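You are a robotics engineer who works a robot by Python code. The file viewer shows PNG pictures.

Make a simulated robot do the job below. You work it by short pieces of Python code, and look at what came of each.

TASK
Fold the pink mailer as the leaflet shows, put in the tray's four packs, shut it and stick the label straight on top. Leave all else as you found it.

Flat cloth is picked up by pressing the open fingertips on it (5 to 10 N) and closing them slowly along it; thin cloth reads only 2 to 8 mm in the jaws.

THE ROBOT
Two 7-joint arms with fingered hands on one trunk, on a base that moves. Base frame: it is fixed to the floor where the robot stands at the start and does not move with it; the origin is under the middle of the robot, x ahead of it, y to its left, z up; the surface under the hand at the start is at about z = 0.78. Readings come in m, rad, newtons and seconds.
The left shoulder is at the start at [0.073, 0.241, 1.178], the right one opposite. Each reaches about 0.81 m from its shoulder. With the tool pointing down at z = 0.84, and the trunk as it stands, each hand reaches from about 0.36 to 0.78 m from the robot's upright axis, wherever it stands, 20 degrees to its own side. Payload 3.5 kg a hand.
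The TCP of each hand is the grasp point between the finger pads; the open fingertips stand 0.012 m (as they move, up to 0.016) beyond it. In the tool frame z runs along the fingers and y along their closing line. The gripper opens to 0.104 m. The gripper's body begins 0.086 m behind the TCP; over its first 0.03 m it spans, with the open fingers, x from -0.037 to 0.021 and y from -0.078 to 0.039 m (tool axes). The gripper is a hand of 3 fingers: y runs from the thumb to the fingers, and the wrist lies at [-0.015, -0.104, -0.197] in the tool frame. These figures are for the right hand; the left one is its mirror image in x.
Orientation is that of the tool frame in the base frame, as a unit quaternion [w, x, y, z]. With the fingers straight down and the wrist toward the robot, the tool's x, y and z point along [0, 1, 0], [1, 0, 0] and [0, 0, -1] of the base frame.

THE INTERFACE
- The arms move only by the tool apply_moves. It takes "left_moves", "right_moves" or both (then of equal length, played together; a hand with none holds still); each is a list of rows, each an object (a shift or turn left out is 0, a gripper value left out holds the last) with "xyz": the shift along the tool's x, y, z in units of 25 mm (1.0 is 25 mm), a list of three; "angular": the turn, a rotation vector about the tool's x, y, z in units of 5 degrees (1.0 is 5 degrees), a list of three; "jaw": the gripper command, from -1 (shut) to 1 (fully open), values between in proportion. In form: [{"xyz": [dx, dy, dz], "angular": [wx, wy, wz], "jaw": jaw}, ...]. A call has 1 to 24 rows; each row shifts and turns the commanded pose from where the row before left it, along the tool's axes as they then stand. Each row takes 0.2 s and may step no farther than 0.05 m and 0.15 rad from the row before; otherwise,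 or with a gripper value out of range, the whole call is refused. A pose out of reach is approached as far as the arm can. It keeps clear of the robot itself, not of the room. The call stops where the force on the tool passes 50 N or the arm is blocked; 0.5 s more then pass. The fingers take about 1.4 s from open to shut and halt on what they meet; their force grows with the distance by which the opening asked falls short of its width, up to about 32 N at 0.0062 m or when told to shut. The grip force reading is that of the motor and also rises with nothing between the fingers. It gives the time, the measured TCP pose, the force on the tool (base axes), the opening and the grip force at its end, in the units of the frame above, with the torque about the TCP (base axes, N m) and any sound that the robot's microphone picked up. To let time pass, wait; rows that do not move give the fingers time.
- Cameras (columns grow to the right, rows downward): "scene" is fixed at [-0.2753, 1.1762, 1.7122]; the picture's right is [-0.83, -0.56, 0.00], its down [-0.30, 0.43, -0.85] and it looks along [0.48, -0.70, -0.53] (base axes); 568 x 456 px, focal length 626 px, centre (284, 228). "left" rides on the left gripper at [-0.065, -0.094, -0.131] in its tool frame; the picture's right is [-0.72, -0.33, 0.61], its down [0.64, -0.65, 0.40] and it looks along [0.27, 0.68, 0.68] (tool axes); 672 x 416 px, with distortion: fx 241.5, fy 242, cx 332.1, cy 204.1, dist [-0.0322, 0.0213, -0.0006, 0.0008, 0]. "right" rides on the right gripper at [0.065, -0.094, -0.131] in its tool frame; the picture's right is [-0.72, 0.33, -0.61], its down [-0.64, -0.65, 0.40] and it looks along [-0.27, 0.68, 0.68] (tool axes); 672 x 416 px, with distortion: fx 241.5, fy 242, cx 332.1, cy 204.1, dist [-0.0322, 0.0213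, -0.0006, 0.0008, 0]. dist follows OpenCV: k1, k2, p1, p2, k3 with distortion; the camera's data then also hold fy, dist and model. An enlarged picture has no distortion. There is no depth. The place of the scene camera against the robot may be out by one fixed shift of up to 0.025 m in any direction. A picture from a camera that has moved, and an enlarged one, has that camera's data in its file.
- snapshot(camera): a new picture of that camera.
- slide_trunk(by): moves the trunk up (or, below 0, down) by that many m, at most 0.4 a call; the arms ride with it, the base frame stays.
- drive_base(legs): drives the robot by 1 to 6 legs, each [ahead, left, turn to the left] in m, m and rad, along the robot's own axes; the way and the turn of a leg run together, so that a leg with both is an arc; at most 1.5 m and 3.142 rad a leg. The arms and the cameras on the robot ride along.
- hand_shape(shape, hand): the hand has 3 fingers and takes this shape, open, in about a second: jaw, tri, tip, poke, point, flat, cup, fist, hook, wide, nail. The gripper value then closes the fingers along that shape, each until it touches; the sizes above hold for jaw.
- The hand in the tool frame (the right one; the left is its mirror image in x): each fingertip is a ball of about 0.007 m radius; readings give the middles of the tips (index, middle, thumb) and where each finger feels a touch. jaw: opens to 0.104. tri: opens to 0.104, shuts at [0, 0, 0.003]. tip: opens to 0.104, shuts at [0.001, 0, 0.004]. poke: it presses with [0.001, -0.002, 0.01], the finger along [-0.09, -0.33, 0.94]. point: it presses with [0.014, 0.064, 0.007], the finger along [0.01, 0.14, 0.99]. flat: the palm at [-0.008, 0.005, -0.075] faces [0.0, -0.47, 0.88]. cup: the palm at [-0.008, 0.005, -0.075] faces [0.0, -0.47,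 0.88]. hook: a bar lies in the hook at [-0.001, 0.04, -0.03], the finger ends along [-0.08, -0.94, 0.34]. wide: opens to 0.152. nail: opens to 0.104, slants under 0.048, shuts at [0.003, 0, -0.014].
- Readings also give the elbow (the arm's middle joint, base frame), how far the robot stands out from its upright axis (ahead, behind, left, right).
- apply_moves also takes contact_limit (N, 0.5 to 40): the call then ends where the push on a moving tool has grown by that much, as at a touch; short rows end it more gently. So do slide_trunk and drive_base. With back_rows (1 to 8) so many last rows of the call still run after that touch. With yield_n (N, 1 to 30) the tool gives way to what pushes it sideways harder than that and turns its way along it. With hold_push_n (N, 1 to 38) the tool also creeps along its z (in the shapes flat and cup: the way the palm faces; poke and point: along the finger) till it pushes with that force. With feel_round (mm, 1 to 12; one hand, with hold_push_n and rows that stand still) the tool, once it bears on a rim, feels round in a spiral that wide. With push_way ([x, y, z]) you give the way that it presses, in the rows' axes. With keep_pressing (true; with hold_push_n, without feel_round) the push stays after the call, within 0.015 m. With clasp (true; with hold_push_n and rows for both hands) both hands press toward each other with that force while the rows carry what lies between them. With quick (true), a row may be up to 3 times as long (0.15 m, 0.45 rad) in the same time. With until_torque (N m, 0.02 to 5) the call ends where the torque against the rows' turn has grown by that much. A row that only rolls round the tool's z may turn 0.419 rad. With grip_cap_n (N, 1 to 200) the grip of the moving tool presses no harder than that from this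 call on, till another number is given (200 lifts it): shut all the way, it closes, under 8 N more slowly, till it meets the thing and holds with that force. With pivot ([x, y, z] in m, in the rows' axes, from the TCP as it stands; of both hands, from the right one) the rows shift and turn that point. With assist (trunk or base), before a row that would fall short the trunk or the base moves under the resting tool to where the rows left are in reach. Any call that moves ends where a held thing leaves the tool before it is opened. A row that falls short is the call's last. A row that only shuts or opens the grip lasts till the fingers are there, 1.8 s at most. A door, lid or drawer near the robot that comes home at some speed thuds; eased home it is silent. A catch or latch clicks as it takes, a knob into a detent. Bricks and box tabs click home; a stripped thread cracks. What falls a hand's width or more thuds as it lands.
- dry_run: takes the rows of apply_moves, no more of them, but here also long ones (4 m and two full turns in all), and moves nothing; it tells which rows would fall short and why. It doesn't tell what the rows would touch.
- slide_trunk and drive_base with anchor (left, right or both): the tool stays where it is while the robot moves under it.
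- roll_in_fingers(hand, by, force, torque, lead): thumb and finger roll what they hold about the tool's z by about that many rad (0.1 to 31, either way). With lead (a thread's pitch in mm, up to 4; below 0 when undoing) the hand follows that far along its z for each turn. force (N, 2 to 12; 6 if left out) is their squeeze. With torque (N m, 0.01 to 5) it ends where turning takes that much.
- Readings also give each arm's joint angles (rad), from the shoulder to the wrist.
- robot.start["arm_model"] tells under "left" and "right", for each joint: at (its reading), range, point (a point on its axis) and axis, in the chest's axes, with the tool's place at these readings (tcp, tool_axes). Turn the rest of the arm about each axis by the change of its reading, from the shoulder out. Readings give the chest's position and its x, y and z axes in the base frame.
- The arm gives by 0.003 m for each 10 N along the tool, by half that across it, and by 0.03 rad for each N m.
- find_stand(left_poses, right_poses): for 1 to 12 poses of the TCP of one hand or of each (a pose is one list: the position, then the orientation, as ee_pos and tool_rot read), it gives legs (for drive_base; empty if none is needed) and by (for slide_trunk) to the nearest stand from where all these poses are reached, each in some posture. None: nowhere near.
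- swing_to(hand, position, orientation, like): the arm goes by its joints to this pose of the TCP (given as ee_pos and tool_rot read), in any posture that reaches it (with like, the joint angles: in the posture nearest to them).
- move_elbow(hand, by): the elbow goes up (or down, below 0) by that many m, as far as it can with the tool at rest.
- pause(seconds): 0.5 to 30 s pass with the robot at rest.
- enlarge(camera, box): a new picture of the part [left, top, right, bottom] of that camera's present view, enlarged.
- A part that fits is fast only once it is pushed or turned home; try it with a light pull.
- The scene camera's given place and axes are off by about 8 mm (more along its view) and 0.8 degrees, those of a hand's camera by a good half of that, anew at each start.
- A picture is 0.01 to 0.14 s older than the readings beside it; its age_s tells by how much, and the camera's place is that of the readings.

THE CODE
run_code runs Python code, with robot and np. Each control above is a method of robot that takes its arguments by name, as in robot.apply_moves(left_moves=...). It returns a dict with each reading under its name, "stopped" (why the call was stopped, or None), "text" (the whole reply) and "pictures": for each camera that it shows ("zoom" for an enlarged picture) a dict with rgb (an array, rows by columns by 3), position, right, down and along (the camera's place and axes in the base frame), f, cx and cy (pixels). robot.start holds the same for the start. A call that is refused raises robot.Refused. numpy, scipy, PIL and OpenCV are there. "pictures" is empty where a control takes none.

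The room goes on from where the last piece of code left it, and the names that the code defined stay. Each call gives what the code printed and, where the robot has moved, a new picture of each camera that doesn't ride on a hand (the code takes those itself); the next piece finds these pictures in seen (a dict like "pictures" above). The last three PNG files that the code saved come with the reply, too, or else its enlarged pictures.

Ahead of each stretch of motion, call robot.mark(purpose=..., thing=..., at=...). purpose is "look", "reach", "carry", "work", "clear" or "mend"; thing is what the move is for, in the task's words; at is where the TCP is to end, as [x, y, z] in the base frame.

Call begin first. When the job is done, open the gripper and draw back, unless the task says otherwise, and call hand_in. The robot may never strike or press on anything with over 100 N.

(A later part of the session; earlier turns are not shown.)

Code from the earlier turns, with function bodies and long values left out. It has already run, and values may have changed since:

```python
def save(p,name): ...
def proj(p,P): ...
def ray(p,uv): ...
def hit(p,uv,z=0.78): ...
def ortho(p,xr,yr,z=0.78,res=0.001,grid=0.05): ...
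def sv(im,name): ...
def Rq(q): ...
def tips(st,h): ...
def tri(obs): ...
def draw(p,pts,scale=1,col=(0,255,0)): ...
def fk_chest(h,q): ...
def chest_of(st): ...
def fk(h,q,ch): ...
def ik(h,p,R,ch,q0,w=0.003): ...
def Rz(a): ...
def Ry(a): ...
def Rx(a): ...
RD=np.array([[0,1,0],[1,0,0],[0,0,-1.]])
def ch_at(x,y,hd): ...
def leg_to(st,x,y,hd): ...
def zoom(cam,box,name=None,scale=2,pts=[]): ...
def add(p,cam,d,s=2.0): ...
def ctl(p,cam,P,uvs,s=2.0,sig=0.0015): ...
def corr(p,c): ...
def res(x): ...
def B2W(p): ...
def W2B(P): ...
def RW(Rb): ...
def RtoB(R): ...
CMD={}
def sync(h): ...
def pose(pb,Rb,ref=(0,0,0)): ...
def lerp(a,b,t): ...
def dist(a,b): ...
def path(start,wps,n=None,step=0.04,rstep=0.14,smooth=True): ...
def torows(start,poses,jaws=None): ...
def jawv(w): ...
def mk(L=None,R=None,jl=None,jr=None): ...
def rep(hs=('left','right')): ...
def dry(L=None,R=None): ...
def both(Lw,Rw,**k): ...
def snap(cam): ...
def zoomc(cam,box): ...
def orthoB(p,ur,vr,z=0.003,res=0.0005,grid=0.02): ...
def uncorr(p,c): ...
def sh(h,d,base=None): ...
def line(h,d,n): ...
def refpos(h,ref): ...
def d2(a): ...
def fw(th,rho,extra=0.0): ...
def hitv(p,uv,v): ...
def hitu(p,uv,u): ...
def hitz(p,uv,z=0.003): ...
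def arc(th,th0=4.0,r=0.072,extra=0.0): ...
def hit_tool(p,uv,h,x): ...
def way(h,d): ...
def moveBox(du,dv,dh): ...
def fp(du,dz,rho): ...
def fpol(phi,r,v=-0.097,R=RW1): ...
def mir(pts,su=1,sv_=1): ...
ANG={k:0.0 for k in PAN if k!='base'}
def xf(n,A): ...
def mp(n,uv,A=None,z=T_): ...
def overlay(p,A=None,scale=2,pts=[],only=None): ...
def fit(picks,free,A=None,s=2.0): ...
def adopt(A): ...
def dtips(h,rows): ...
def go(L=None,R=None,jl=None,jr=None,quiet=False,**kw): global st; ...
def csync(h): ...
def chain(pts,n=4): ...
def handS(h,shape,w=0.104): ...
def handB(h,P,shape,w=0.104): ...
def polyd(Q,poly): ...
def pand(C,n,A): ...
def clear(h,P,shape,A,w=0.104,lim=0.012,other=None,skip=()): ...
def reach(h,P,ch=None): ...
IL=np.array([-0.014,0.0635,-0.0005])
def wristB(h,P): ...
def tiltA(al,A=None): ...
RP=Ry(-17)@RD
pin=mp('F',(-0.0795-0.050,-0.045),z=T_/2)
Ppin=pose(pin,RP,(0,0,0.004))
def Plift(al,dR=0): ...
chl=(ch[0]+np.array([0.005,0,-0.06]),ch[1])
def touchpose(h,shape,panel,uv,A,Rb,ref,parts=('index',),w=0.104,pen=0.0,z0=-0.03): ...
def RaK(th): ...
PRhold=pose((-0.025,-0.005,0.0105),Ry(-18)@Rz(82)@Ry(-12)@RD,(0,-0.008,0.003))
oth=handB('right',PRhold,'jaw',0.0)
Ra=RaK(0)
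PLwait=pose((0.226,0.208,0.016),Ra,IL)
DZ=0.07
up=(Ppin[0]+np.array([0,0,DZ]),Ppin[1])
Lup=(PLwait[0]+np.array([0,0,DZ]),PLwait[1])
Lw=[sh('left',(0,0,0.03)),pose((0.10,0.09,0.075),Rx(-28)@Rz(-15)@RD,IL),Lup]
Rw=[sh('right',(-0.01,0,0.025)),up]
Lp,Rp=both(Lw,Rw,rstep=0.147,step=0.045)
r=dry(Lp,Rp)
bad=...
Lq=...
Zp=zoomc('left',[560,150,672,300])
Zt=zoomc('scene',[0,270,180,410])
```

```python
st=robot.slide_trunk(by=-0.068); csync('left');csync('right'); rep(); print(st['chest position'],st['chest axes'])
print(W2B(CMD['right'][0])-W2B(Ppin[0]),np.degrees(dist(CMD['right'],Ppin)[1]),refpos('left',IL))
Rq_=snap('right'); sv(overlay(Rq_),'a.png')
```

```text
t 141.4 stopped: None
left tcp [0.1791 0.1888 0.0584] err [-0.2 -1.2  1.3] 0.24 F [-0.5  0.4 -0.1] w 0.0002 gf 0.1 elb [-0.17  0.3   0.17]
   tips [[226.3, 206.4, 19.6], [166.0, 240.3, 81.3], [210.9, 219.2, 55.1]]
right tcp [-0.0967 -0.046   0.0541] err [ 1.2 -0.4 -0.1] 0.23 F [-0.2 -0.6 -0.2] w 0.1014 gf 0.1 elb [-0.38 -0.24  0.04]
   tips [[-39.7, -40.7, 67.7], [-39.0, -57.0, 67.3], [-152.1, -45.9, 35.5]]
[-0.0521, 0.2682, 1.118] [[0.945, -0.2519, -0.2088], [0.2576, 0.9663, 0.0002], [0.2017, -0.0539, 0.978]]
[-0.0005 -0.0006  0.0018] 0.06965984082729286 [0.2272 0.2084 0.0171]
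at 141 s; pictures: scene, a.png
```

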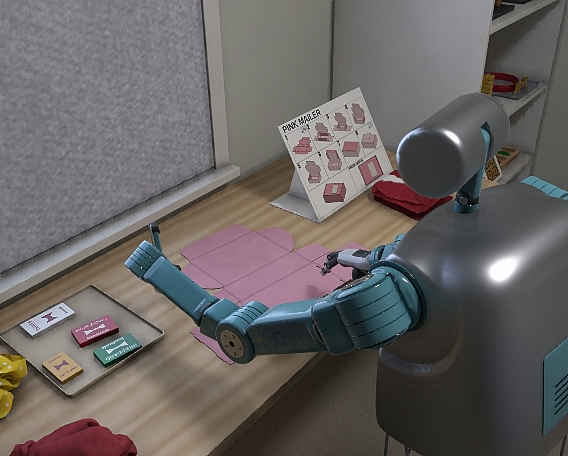

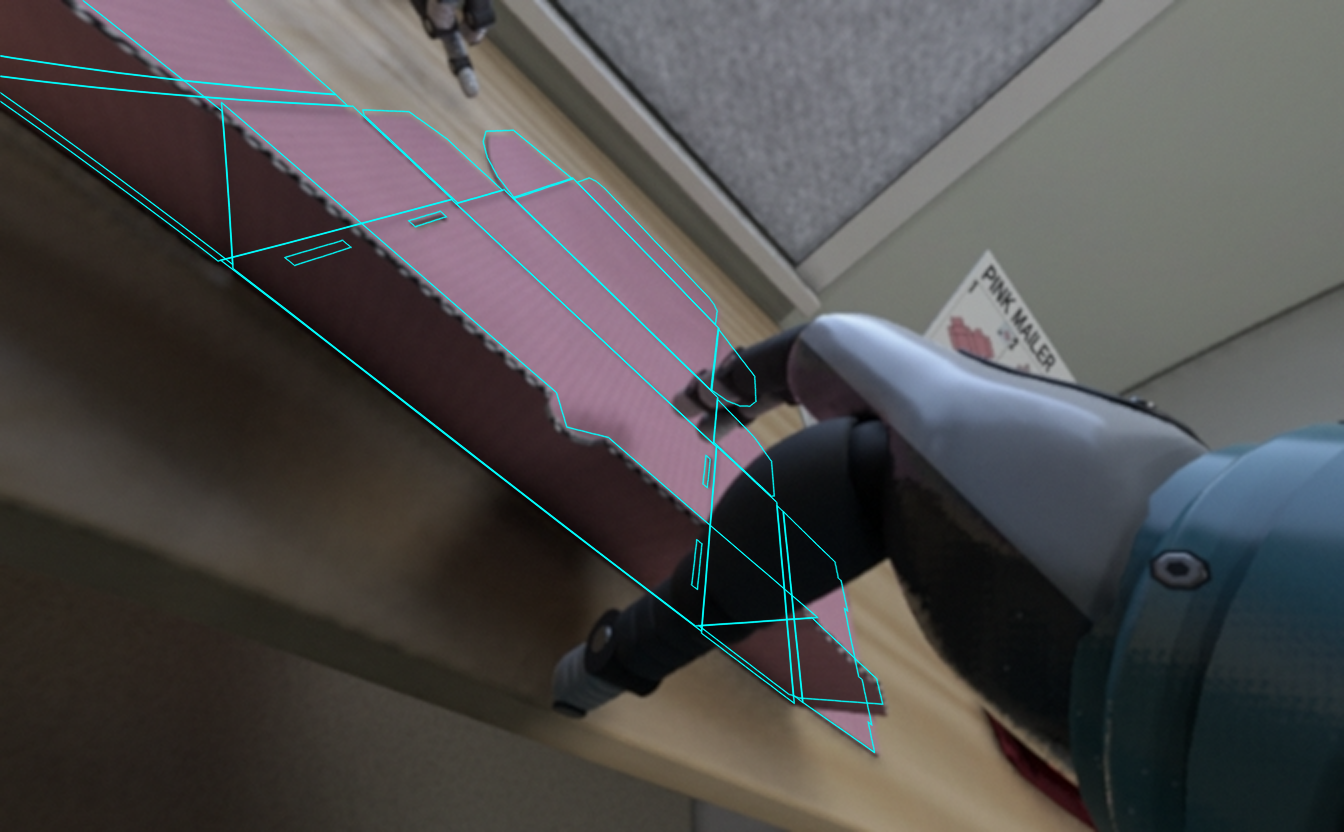

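```python
go(R=[Ppin],jr=-1.0,grip_cap_n=15)
print(st['right_fingertips'])
robot.mark(purpose='work',thing='pink mailer, tip it up by the front wall',at=Plift(13)[0].tolist())
go(R=[Plift(a) for a in(1.5,4,7,10,12,13)])
A13=tiltA(13)[0]
Rq_=snap('right'); sv(overlay(Rq_,A13),'a.png'); Lq=snap('left'); sv(overlay(Lq,A13),'b.png')
```

```text
t 142.9 stopped: None
right tcp [-0.0959 -0.0447  0.0513] err [ 1.5  0.3 -1.1] 0.19 F [-0.6 -0.6 -0.4] w 0.0636 gf 0.0 elb [-0.38 -0.24  0.03]
   tips [[-65.7, -38.9, 56.5], [-58.0, -55.7, 58.8], [-135.2, -45.1, 35.8]]
   >> right joints allow a turn about the tool's z of: [0.175, -5.411]
[[0.0057, 0.0304, 0.0038], [-0.0111, 0.0384, 0.0038], [-0.0003, -0.0421, 0.0034]]
t 147.2 stopped: None
right tcp [-0.0734 -0.0444  0.1562] err [ 0.1  0.6 -0.4] 0.14 F [ 0.7  0.3 -0.7] w 0.0002 gf 15.2 elb [-0.15 -0.33  0.41]
   tips [[-70.0, -40.7, 152.5], [-69.4, -55.0, 153.3], [-83.1, -46.2, 152.9]]
   >> right_touch: [[0.0039, -0.0015, 0.0041], [-0.0092, -0.0007, 0.0046], [-0.001, -0.0044, 0.0022]]
   >> right joints allow a turn about the tool's z of: [1.396, -4.363]
at 147 s; pictures: scene, a.png, b.png
```

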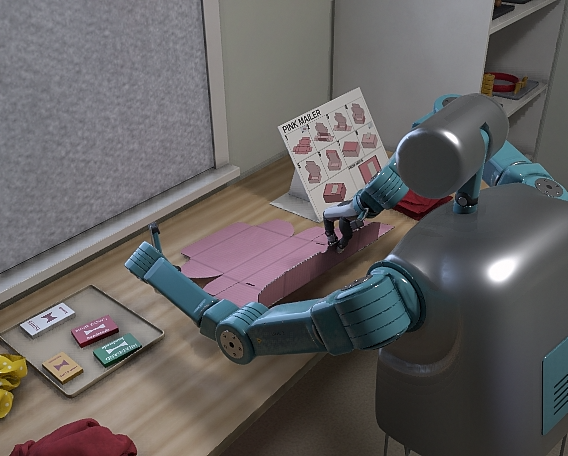

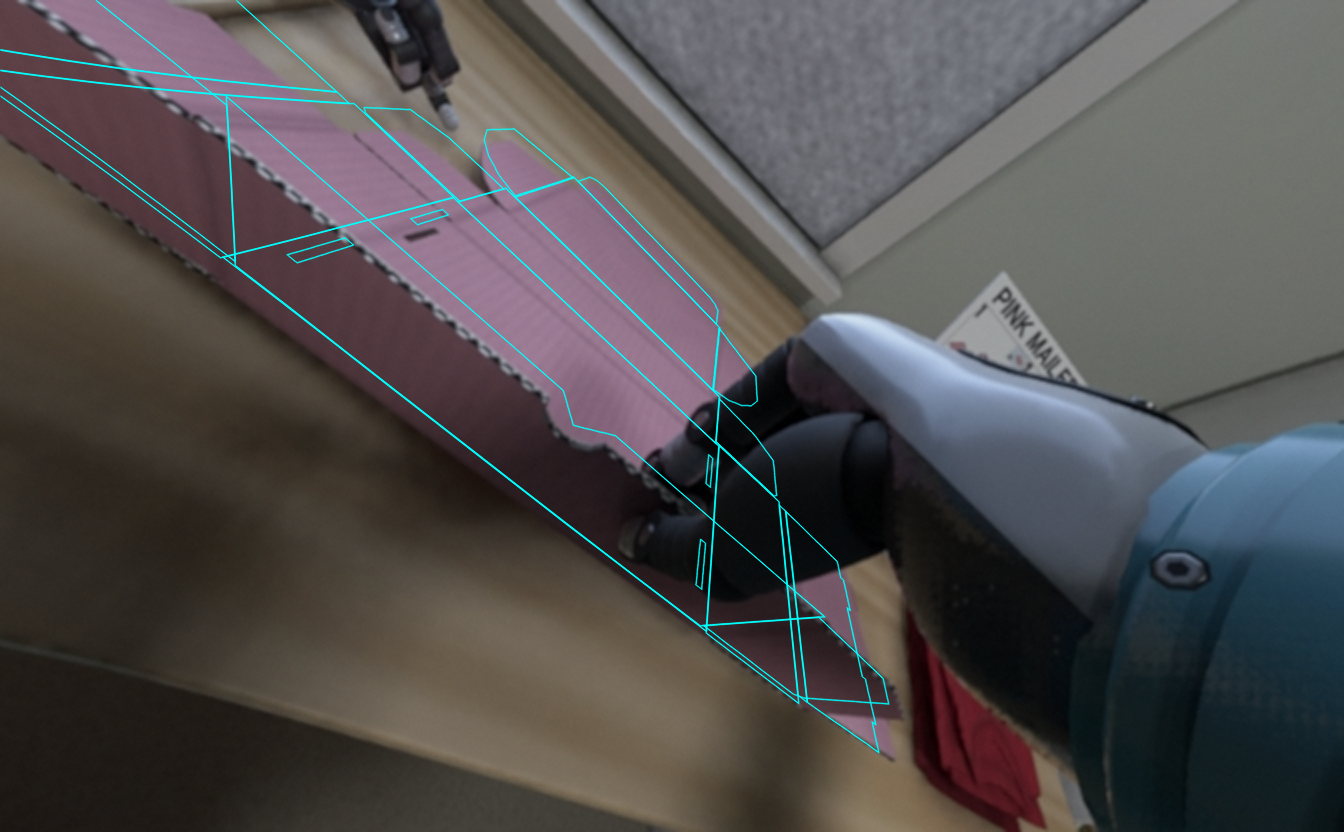

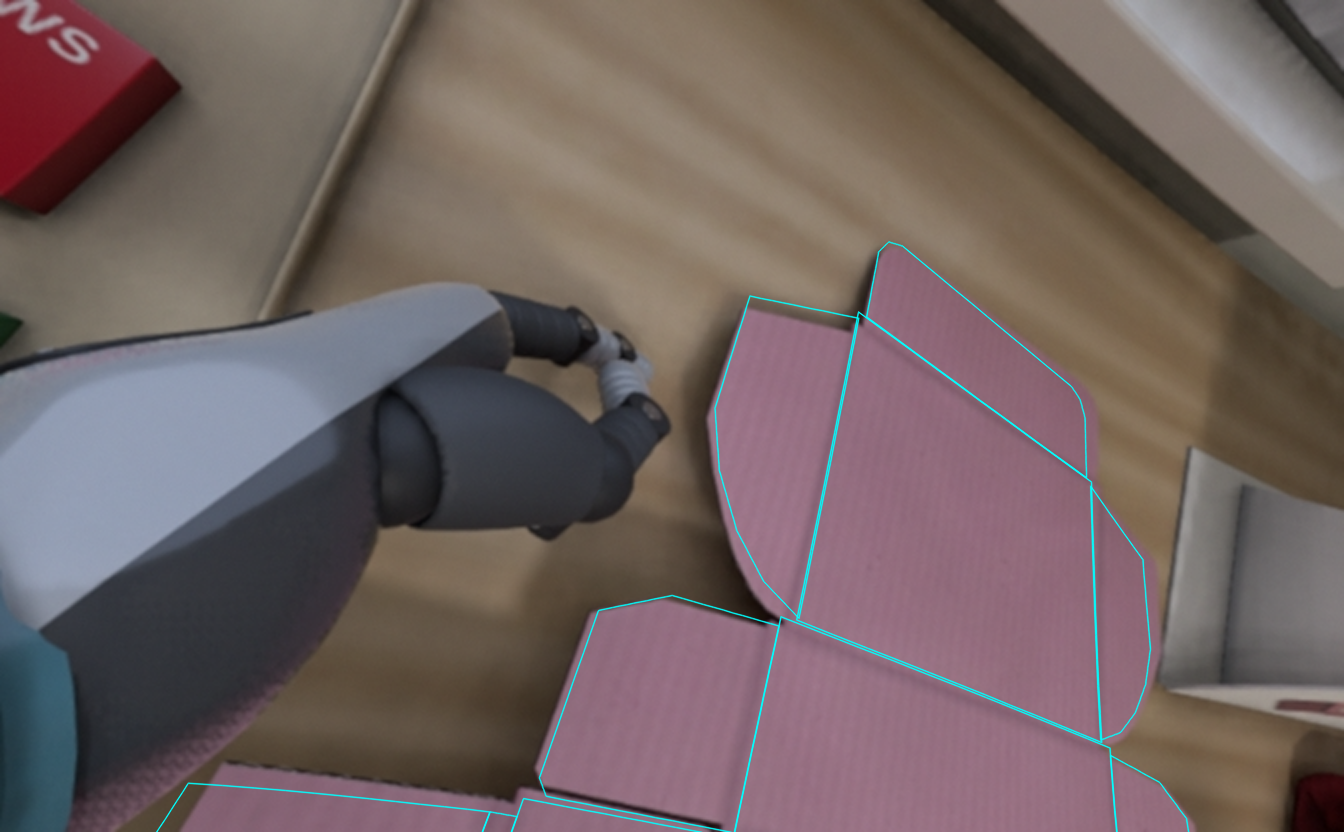

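```python
Af=fit([(Lq,'dL',(0.277,0.176),(748,310)),(Lq,'dL',(0.219,0.176),(707,419)),(Lq,'eKL',(0.1337,0.1945),(594,611)),(Lq,'eKL',(0.086,0.1945),(537,768)),(Lq,'dR',(0.277,-0.176),(1158,568)),(Lq,'iL',(0.073,0.2737),(226,765)),(Lq,'K',(0.153,0.121),(781,620)),
 (Rq_,'base',(0.0254,0.1168),(406,238)),(Rq_,'base',(0.058,0.1168),(436,231)),(Rq_,'F',(-0.1412,0),(577,443)),(Rq_,'dL',(0.219,0.176),(487,146)),(Rq_,'iR',(-0.073,-0.2737),(895,762)),(Rq_,'F',(-0.1522,0.121),(206,127))],['du','dv','dz','dh','pitch','roll','F','K'],A13)
for q in((0.219,0.176),(0.23,0.176),(0.277,0.176)): print(mp('dL',q,Af,0))
print(mp('tuck',(0.372,0),Af,0),mp('base',(-0.0795,0),Af,0),mp('F',(-0.1522,-0.045),Af),W2B(tips(st,'right')))
sv(overlay(Rq_,Af),'a.png'); sv(overlay(Lq,Af),'b.png')
```

```text
{'du': np.float64(5.5), 'dv': np.float64(-3.4), 'dz': np.float64(79.6), 'dh': np.float64(-0.3), 'pitch': np.float64(14.1), 'roll': np.float64(-2.2), 'F': np.float64(68.5), 'K': np.float64(2.7)} res mm [-0.5  0.7  1.4  1.3  0.4  1.7  0.5  0.6  0.   0.3  1.2 -0.7 -3.6  1.3  1.9  1.5  2.9 -0.6 -4.1 -1.2 -2.6 -3.9 -1.2 -1.6 -0.2 -0.7]
[0.2187 0.1716 0.0264]
[0.2295 0.1715 0.0242]
[0.2756 0.1714 0.0149]
[ 0.3694 -0.0048  0.0026] [-0.0716 -0.003   0.099 ] [-0.0791 -0.0454  0.1742] [[-0.07   -0.0407  0.1525]
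 [-0.0694 -0.055   0.1533]
 [-0.0831 -0.0462  0.1529]]
at 147 s; pictures: a.png, b.png
```

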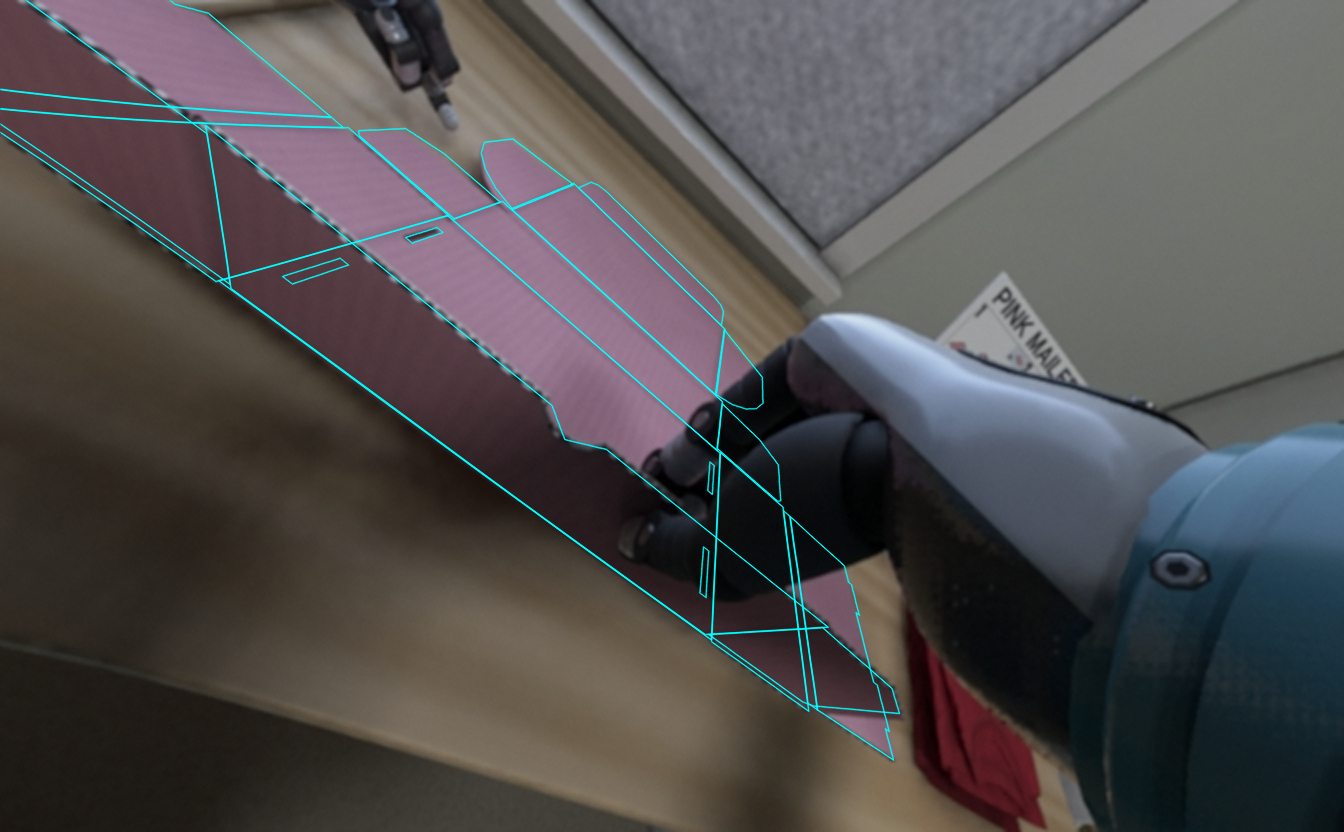

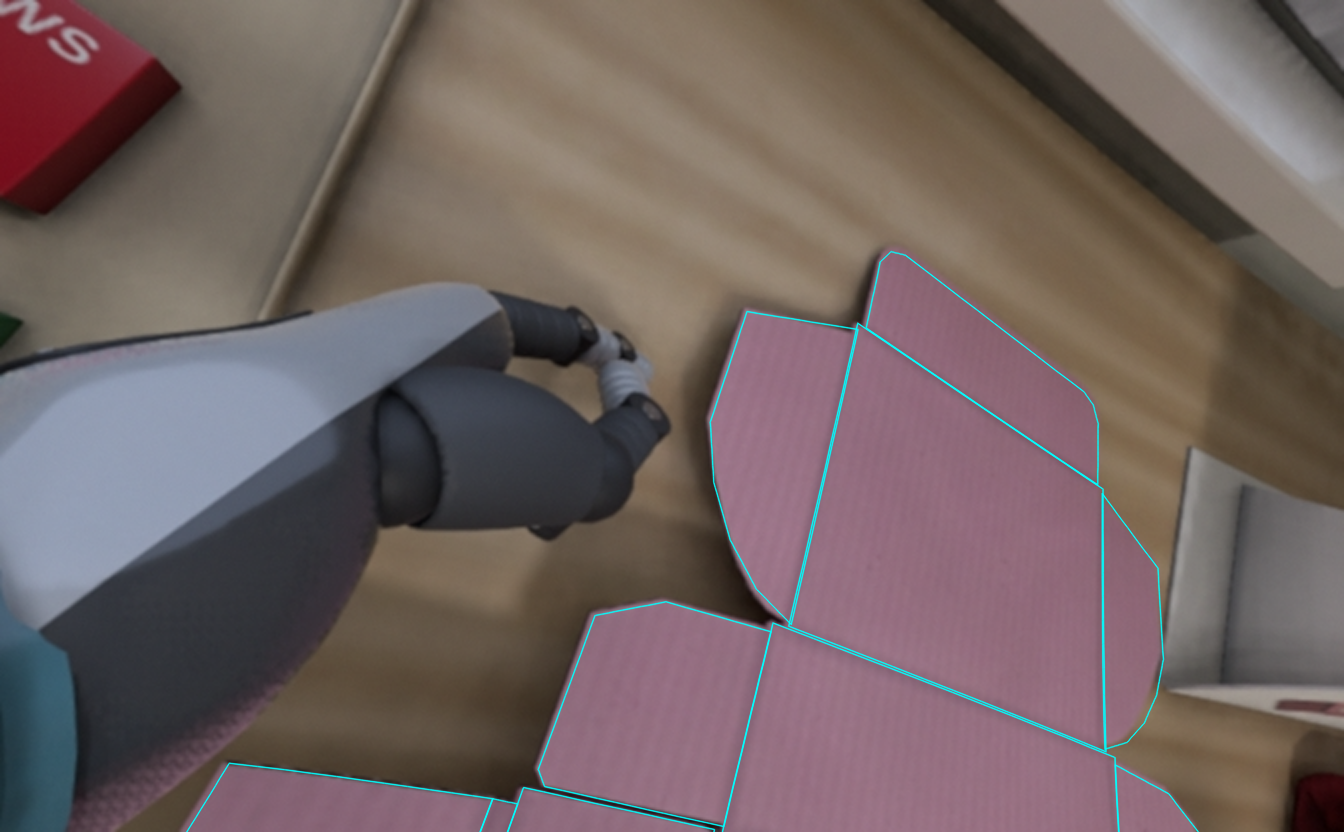

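```python
Lp=[pose(p,Ra,IL) for p in((0.225,0.195,0.012),(0.224,0.175,0.0095),(0.224,0.16,0.009),(0.224,0.150,0.009))]
Rp=[Plift(a) for a in(14,15,15,15)]
r=dry(Lp,Rp)
robot.mark(purpose='reach',thing='left dust flap, from below',at=Lp[-1][0].tolist())
go(Lp,Rp)
Lq=snap('left'); save(Lq,'a.png')
Rq_=zoomc('right',[170,0,370,160]); sv(draw(Rq_,tips(st,'left'),2),'b.png')
```

```text
every row is in reach
left fingertips at the last pose, as now bent (base frame): [[0.627, 0.25, 0.79], [0.577, 0.297, 0.852], [0.615, 0.267, 0.826]]
right fingertips at the last pose, as now bent (base frame): [[0.305, 0.137, 0.948], [0.301, 0.117, 0.949], [0.291, 0.131, 0.949]]
t 148.6 stopped: None
left tcp [0.1752 0.1314 0.0497] err [-1.  -0.2  0.7] 0.15 F [ 0.2  0.  -0.4] w 0.0002 gf 0.1 elb [-0.18  0.27  0.16]
   tips [[222.2, 149.2, 10.9], [162.0, 182.9, 72.6], [206.8, 161.9, 46.3]]
right tcp [-0.0675 -0.0452  0.1717] err [ 0.3 -0.2 -0.4] 0.1 F [ 0.1  0.5 -0.9] w 0.0002 gf 14.5 elb [-0.16 -0.34  0.42]
   tips [[-64.7, -39.1, 167.7], [-63.6, -55.8, 168.6], [-76.1, -45.0, 168.9]]
   >> left_touch: [-, -, [-0.0145, 0.0383, -0.0194]]
   >> right_touch: [[0.0062, -0.0011, 0.0041], [-0.0093, -0.0012, 0.0036], [-0.0005, -0.0038, 0.003]]
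   >> left joints allow a turn about the tool's z of: [1.396, -0.524]
   >> right joints allow a turn about the tool's z of: [2.094, -4.363]
at 149 s; pictures: scene, a.png, b.png
```

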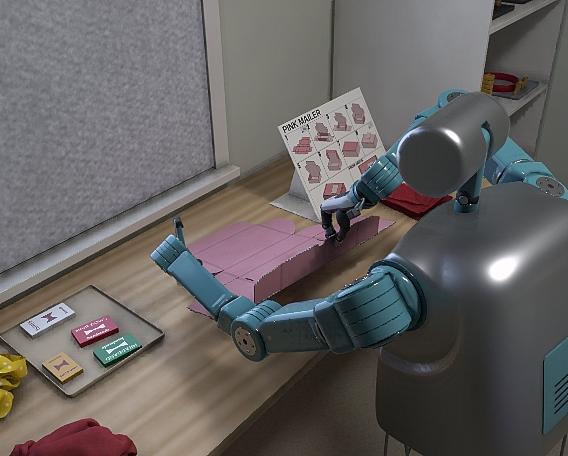

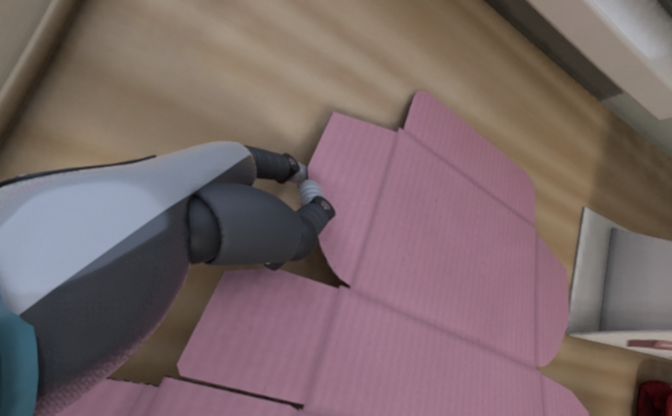

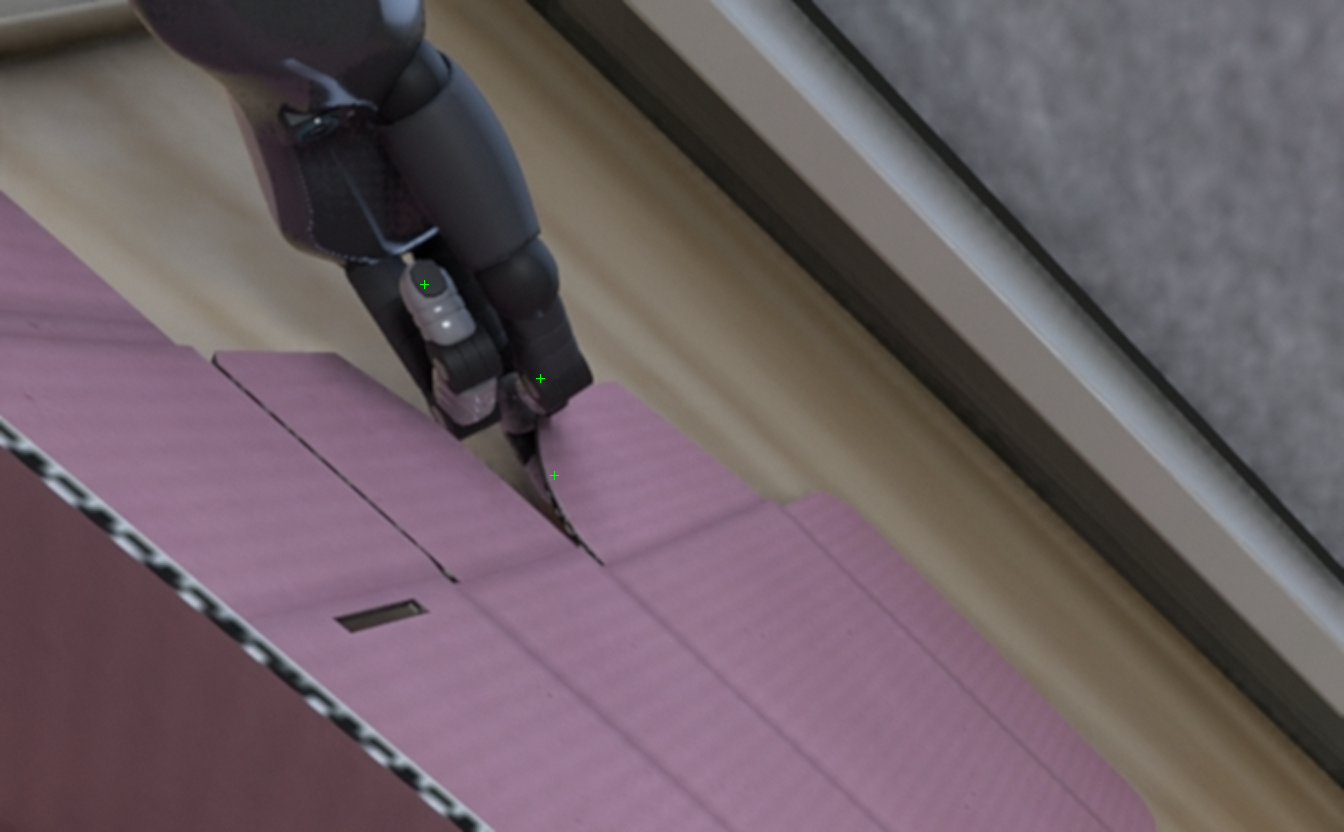

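```python
robot.mark(purpose='carry',thing='pink mailer, set it down',at=Ppin[0].tolist())
Pdown=pose(pin+np.array([0.0,0,0.003]),Ry(3)@RP,(0,0,0.004))
go(R=[Plift(a,dR=d) for a,d in((13,0),(10,1),(7,2),(4,3),(2,3))]+[Pdown])
Lq=snap('left'); Rq_=snap('right')
A5=dict(ANG,pitch=-5,dz=7)
sv(overlay(Rq_,A5),'a.png'); sv(overlay(Lq,A5),'b.png'); print(st.get('left_touch'))
```

```text
t 150.3 stopped: None
right tcp [-0.0976 -0.0458  0.0559] err [-0.5 -0.8  0.5] 0.23 F [-0.6 -0.1  0.7] w 0.0002 gf 15.2 elb [-0.13 -0.29  0.33]
   tips [[-93.1, -34.7, 52.5], [-93.4, -57.4, 53.1], [-106.2, -42.4, 50.7]]
   >> left_touch: [[-0.0179, 0.057, -0.0083], -, -]
   >> right_touch: [[0.0111, -0.0009, 0.003], [-0.0111, -0.0026, 0.0044], [0.0025, -0.0056, 0.0028]]
   >> right joints allow a turn about the tool's z of: [0.873, -1.571]
[[-0.0179, 0.057, -0.0083], None, None]
at 150 s; pictures: scene, a.png, b.png
```

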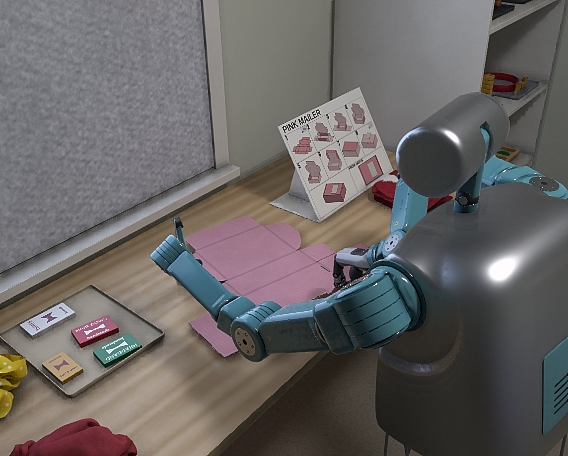

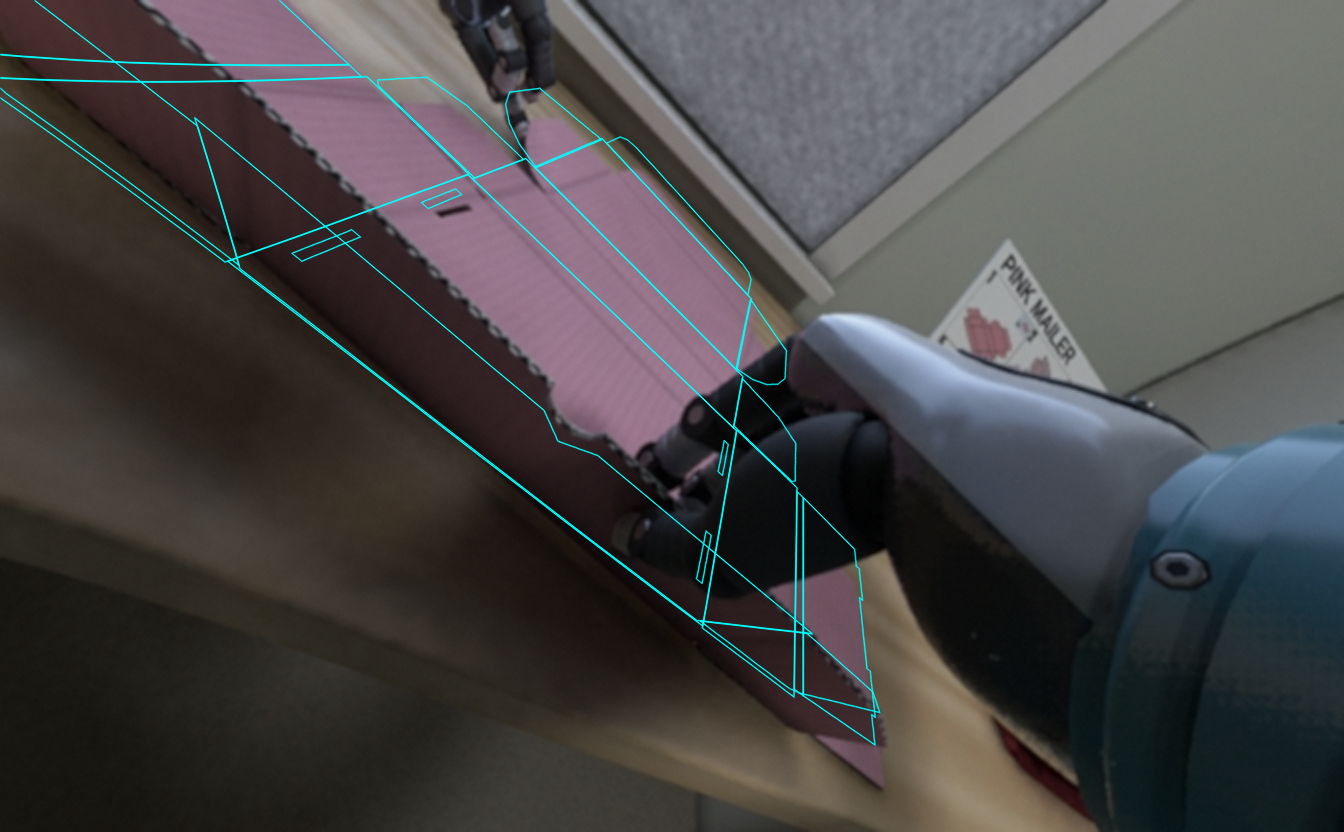

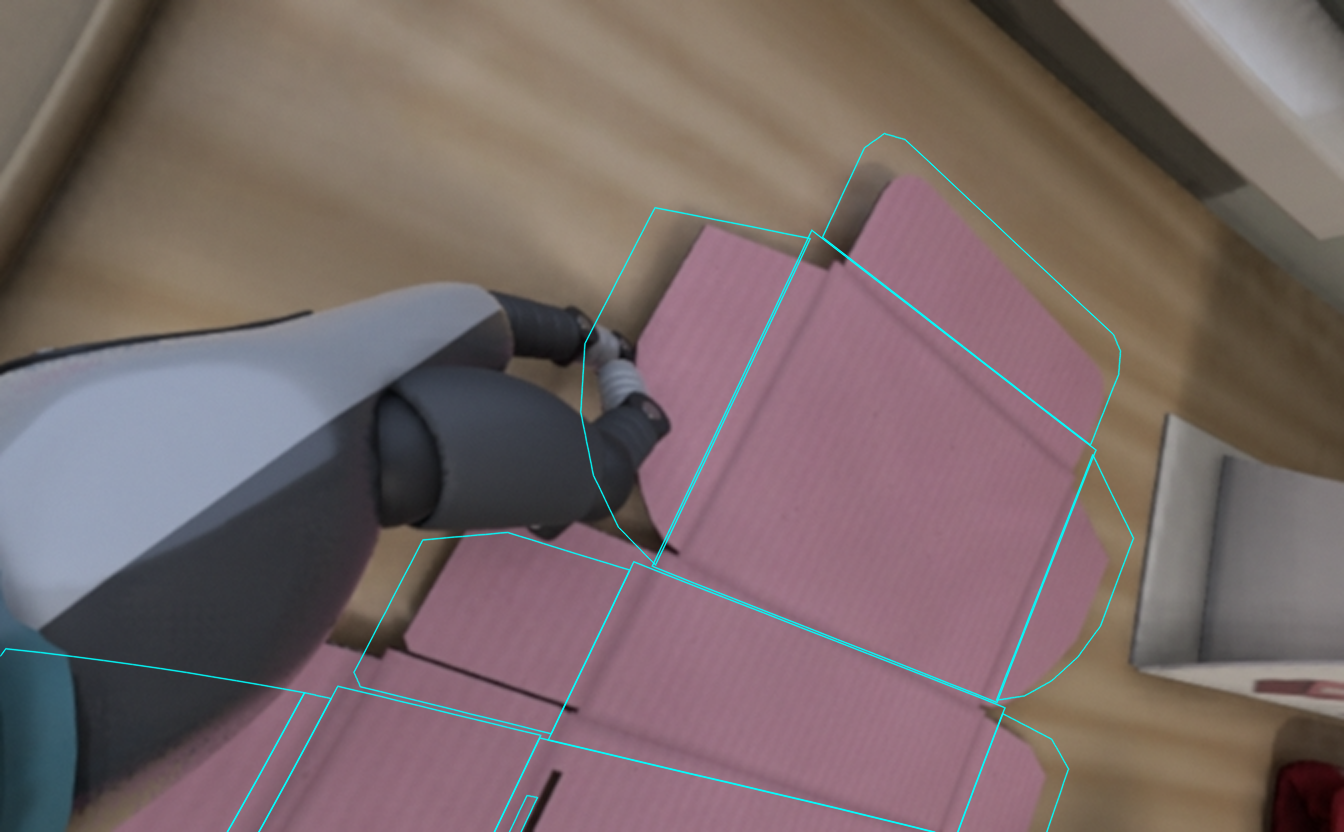

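```python
Af=fit([(Lq,'dL',(0.277,0.176),(706,226)),(Lq,'dL',(0.219,0.176),(637,340)),(Lq,'eKL',(0.086,0.1945),(404,636)),(Lq,'dR',(0.277,-0.176),(1109,553)),(Lq,'dL',(0.155,0.112),(679,553)),(Lq,'K',(0.082,0.121),(577,711)),(Lq,'eKR',(0.1337,-0.1945),(1047,776)),(Lq,'base',(0.058,0.1168),(557,772)),
 (Rq_,'base',(0.0254,0.1168),(438,214)),(Rq_,'base',(0.058,0.1168),(469,208)),(Rq_,'F',(-0.1412,0),(577,433)),(Rq_,'iR',(-0.073,-0.2737),(883,788)),(Rq_,'F',(-0.1522,0.121),(243,87))],['du','dv','dz','dh','pitch','roll','F','K'],A5)
for q in((0.219,0.176),(0.23,0.176),(0.277,0.176)): print(mp('dL',q,Af,0))
print(mp('tuck',(0.372,0),Af,0),mp('base',(-0.0795,0),Af,0),W2B(tips(st,'left')))
```

```text
{'du': np.float64(-0.5), 'dv': np.float64(-4.5), 'dz': np.float64(4.9), 'dh': np.float64(-3.5), 'pitch': np.float64(0.7), 'roll': np.float64(1.0), 'F': np.float64(68.0), 'K': np.float64(3.9)} res mm [-3.5  1.4 -2.6  2.6  0.4  0.9  0.3  4.5  1.   0.7  0.4 -0.8 -0.  -0.3  0.4 -0.2  0.9  0.9  1.5 -0.3 -1.7 -2.8 -1.4 -7.7 -0.2 -0.8]
[0.2286 0.1578 0.015 ]
[0.2395 0.1571 0.0157]
[0.2864 0.1542 0.0183]
[ 0.3704 -0.0272  0.0207] [-0.0799  0.0003  0.0059] [[0.2227 0.1495 0.0098]
 [0.1623 0.183  0.0723]
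 [0.2071 0.1618 0.046 ]]
at 150 s; pictures: none, as the robot has not moved
```

```python
Pd2=pose(pin+np.array([0.001,0.006,-0.001]),Rz(4)@Ry(3)@RP,(0,0,0.004))
go(L=line('left',(0,-0.005,-0.001),3),R=path(CMD['right'],[Pd2],n=3))
Lq=snap('left'); sv(overlay(Lq,dict(Af,dh=-1,dv=1,dz=3,K=6,pitch=-1)),'b.png'); print(st.get('left_touch'))
```

```text
t 151.3 stopped: None
left tcp [0.1761 0.1263 0.0476] err [-0.1 -0.4 -0.4] 0.16 F [ 0.2  0.7 -0.2] w 0.0959 gf 0.0 elb [-0.17  0.27  0.15]
   tips [[223.4, 144.4, 8.0], [162.9, 177.8, 70.5], [207.8, 156.7, 44.2]]
right tcp [-0.096  -0.0402  0.0532] err [ 0.2 -1.1  1.8] 0.35 F [-1.1 -1.   1.7] w 0.0002 gf 15.1 elb [-0.13 -0.29  0.33]
   tips [[-91.6, -35.2, 50.4], [-91.8, -51.9, 50.7], [-103.8, -41.8, 48.9]]
   >> left_touch: [[-0.0143, 0.0638, 0.0001], -, -]
   >> right_touch: [[0.0053, 0.0001, 0.0041], [-0.0111, -0.0026, 0.0042], [-0.0006, -0.0044, 0.0029]]
   >> left joints allow a turn about the tool's z of: [1.396, -0.524]
   >> right joints allow a turn about the tool's z of: [0.873, -6.283]
[[-0.0143, 0.0638, 0.0001], None, None]
at 151 s; pictures: scene, b.png
```

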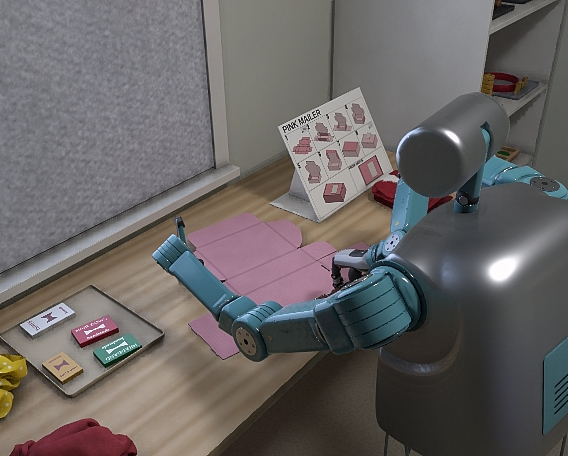

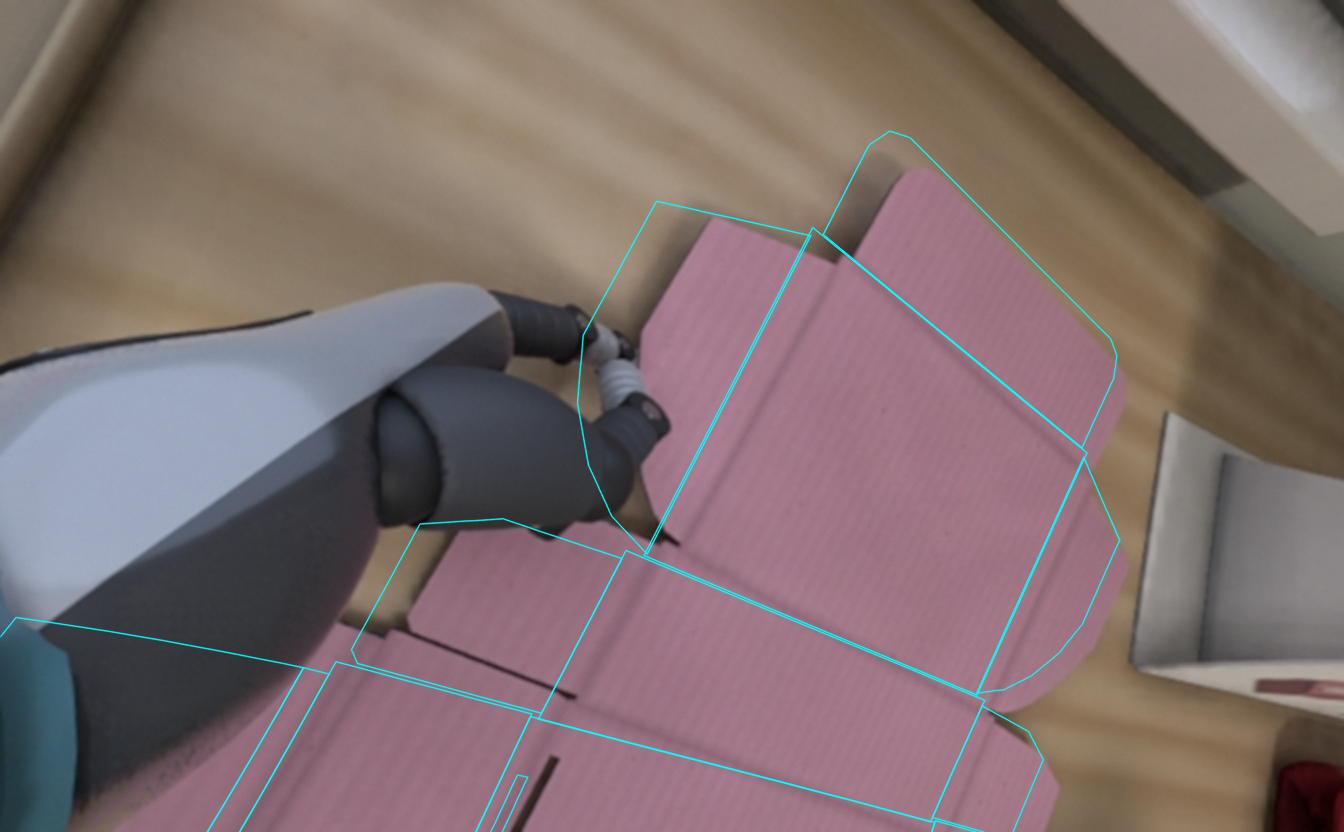

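```python
Rq_=zoomc('right',[200,20,340,130]); sv(draw(Rq_,tips(st,'left'),2),'a.png')
Zl=zoomc('left',[270,130,390,240]); sv(draw(Zl,tips(st,'left'),2),'b.png')
Af=fit([(Lq,'dL',(0.277,0.176),(712,217)),(Lq,'dL',(0.219,0.176),(641,329)),(Lq,'eKL',(0.086,0.1945),(407,618)),(Lq,'dR',(0.277,-0.176),(1130,567)),(Lq,'dL',(0.155,0.112),(680,545)),(Lq,'K',(0.082,0.121),(576,697)),(Lq,'eKR',(0.1337,-0.1945),(1060,789)),(Lq,'base',(0.058,0.1168),(555,758))],['du','dv','dh','K','pitch'],dict(Af,dz=1.5,roll=0.5))
for q in((0.219,0.176),(0.23,0.176),(0.277,0.176)): print(mp('dL',q,Af,0))
```

```text
{'du': np.float64(1.9), 'dv': np.float64(-3.0), 'dh': np.float64(-5.0), 'K': np.float64(-1.0), 'pitch': np.float64(-5.5)} res mm [ 1.  -2.3  0.3  0.3 -1.3  0.3 -0.2 -0.2  3.2 -0.   0.8  0.9 -1.5 -0.1 -0.2  0.1]
[0.2345 0.1532 0.0216]
[0.2454 0.1523 0.0224]
[0.2921 0.1482 0.0261]
at 151 s; pictures: a.png, b.png
```

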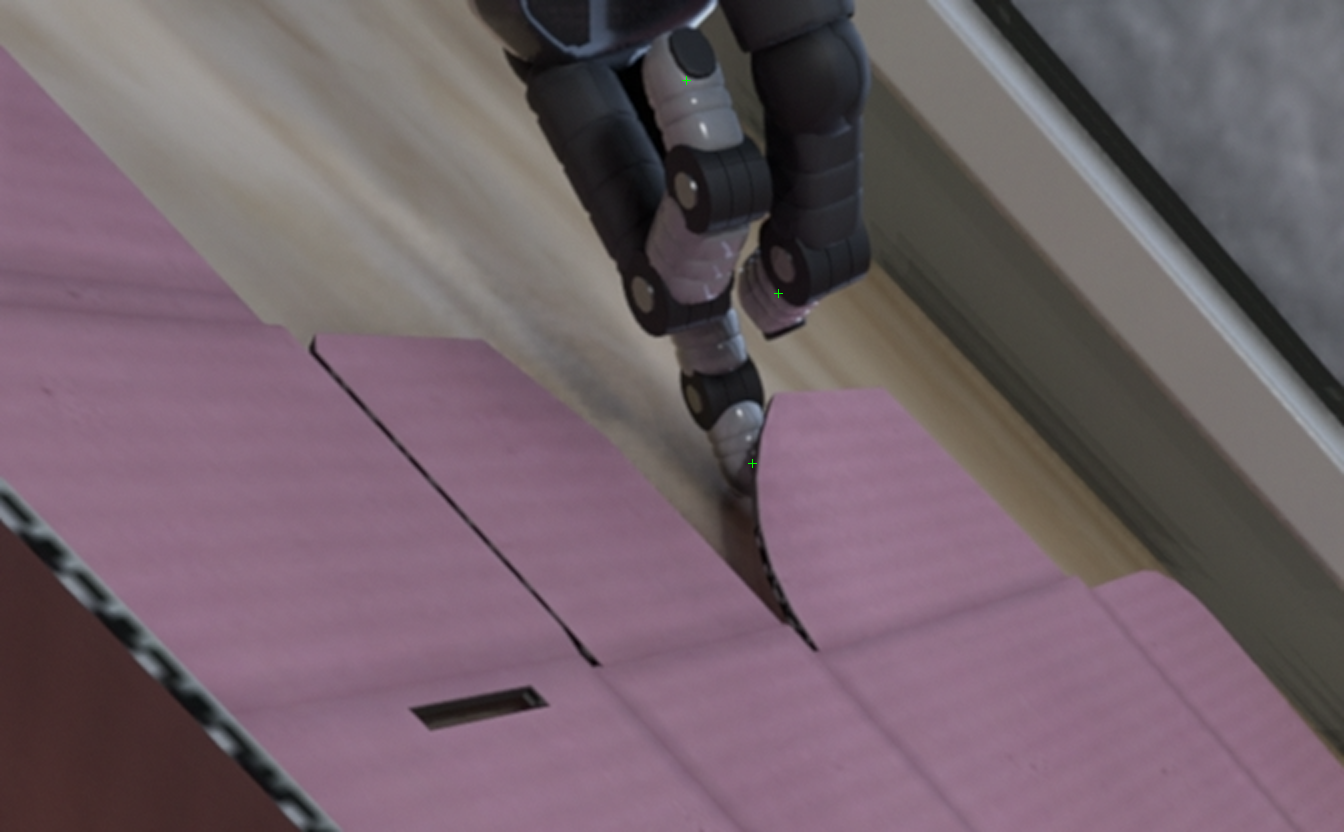

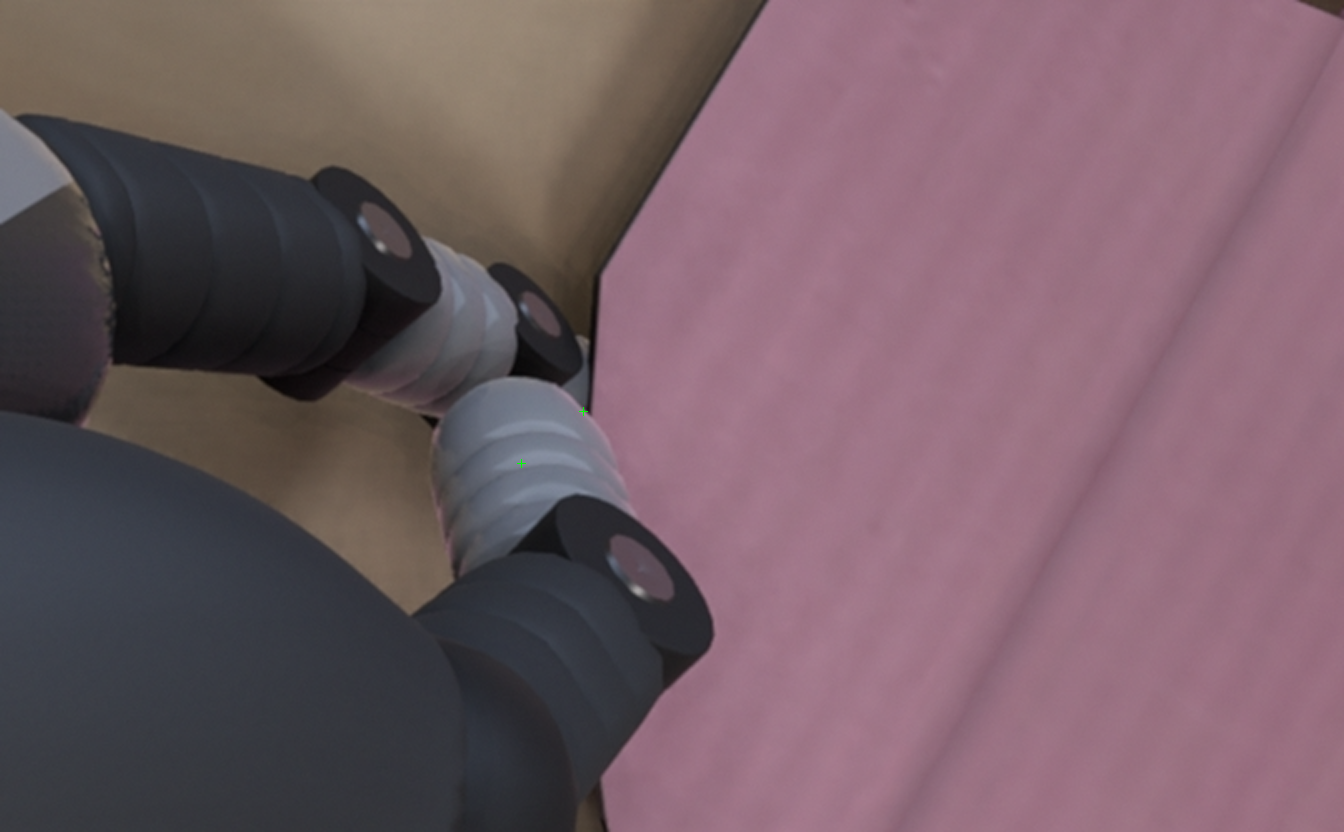

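```python
Ra2=Rz(9)@Rx(-77)@Rz(55)@RD
PL2=pose((0.238,0.134,0.0115),Ra2,IL)
Am=dict(Af,pitch=-4.5,K=0,dz=6,roll=0)
print(reach('left',PL2),clear('left',PL2,'point',Am,lim=0.012))
Lp=path(CMD['left'],[pose((0.232,0.142,0.0105),Rz(5)@Rx(-73)@Rz(55)@RD,IL),PL2],n=5)
r=dry(Lp)
if 'every row is in reach' in r['text']:
    robot.mark(purpose='mend',thing='left dust flap, from below',at=PL2[0].tolist())
    go(R=[CMD['right']]*4,hold_push_n=8,keep_pressing=True,push_way=way('right',(0.2,0,-1)))
    go(L=Lp)
    Lq=snap('left'); sv(overlay(Lq,Am),'b.png')
    Rq_=zoomc('right',[200,20,340,130]); sv(draw(Rq_,tips(st,'left'),2),'a.png')
```

```text
0.535 [(-2, 'index', 'dL'), (4, 'index', 'table')]
every row is in reach
left fingertips at the last pose, as now bent (base frame): [[0.638, 0.231, 0.792], [0.582, 0.282, 0.847], [0.623, 0.253, 0.825]]
t 152.3 stopped: None
right tcp [-0.0962 -0.0398  0.0527] err [-0.  -0.8  1.3] 0.33 F [-1.4 -1.   7.2] w 0.0002 gf 14.7 elb [-0.13 -0.29  0.33]
   tips [[-91.9, -35.4, 49.7], [-91.8, -50.5, 50.5], [-104.0, -41.5, 48.4]]
   >> left_mean force: [0.88, 0.79, 0.69]
   >> left_touch: [[-0.0123, 0.0647, 0.0015], -, -]
   >> right_mean force: [-1.92, -1.07, 5.61]
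   >> right_still pressing with: 8
   >> right_touch: [[0.0049, -0.0002, 0.005], [-0.0095, -0.0023, 0.0046], [-0.0009, -0.0034, 0.0019]]
   >> right joints allow a turn about the tool's z of: [0.873, -6.283]
t 153.8 stopped: None
left tcp [0.1922 0.1176 0.055 ] err [-0.1  1.3  0.8] 0.07 F [-0.8  0.1 -0.4] w 0.0 gf 0.2 elb [-0.18  0.26  0.14]
   tips [[237.3, 135.0, 12.6], [170.7, 169.8, 67.6], [219.0, 151.4, 45.8]]
   >> left_touch: [[-0.0173, 0.0572, -0.0074], -, -]
   >> right_still pressing with: 8
   >> right_touch: [[0.0047, 0.0002, 0.0055], [-0.0104, -0.0029, 0.0039], [-0.0011, -0.0037, 0.0021]]
   >> left joints allow a turn about the tool's z of: [1.396, -0.524]
at 154 s; pictures: scene, b.png, a.png
```

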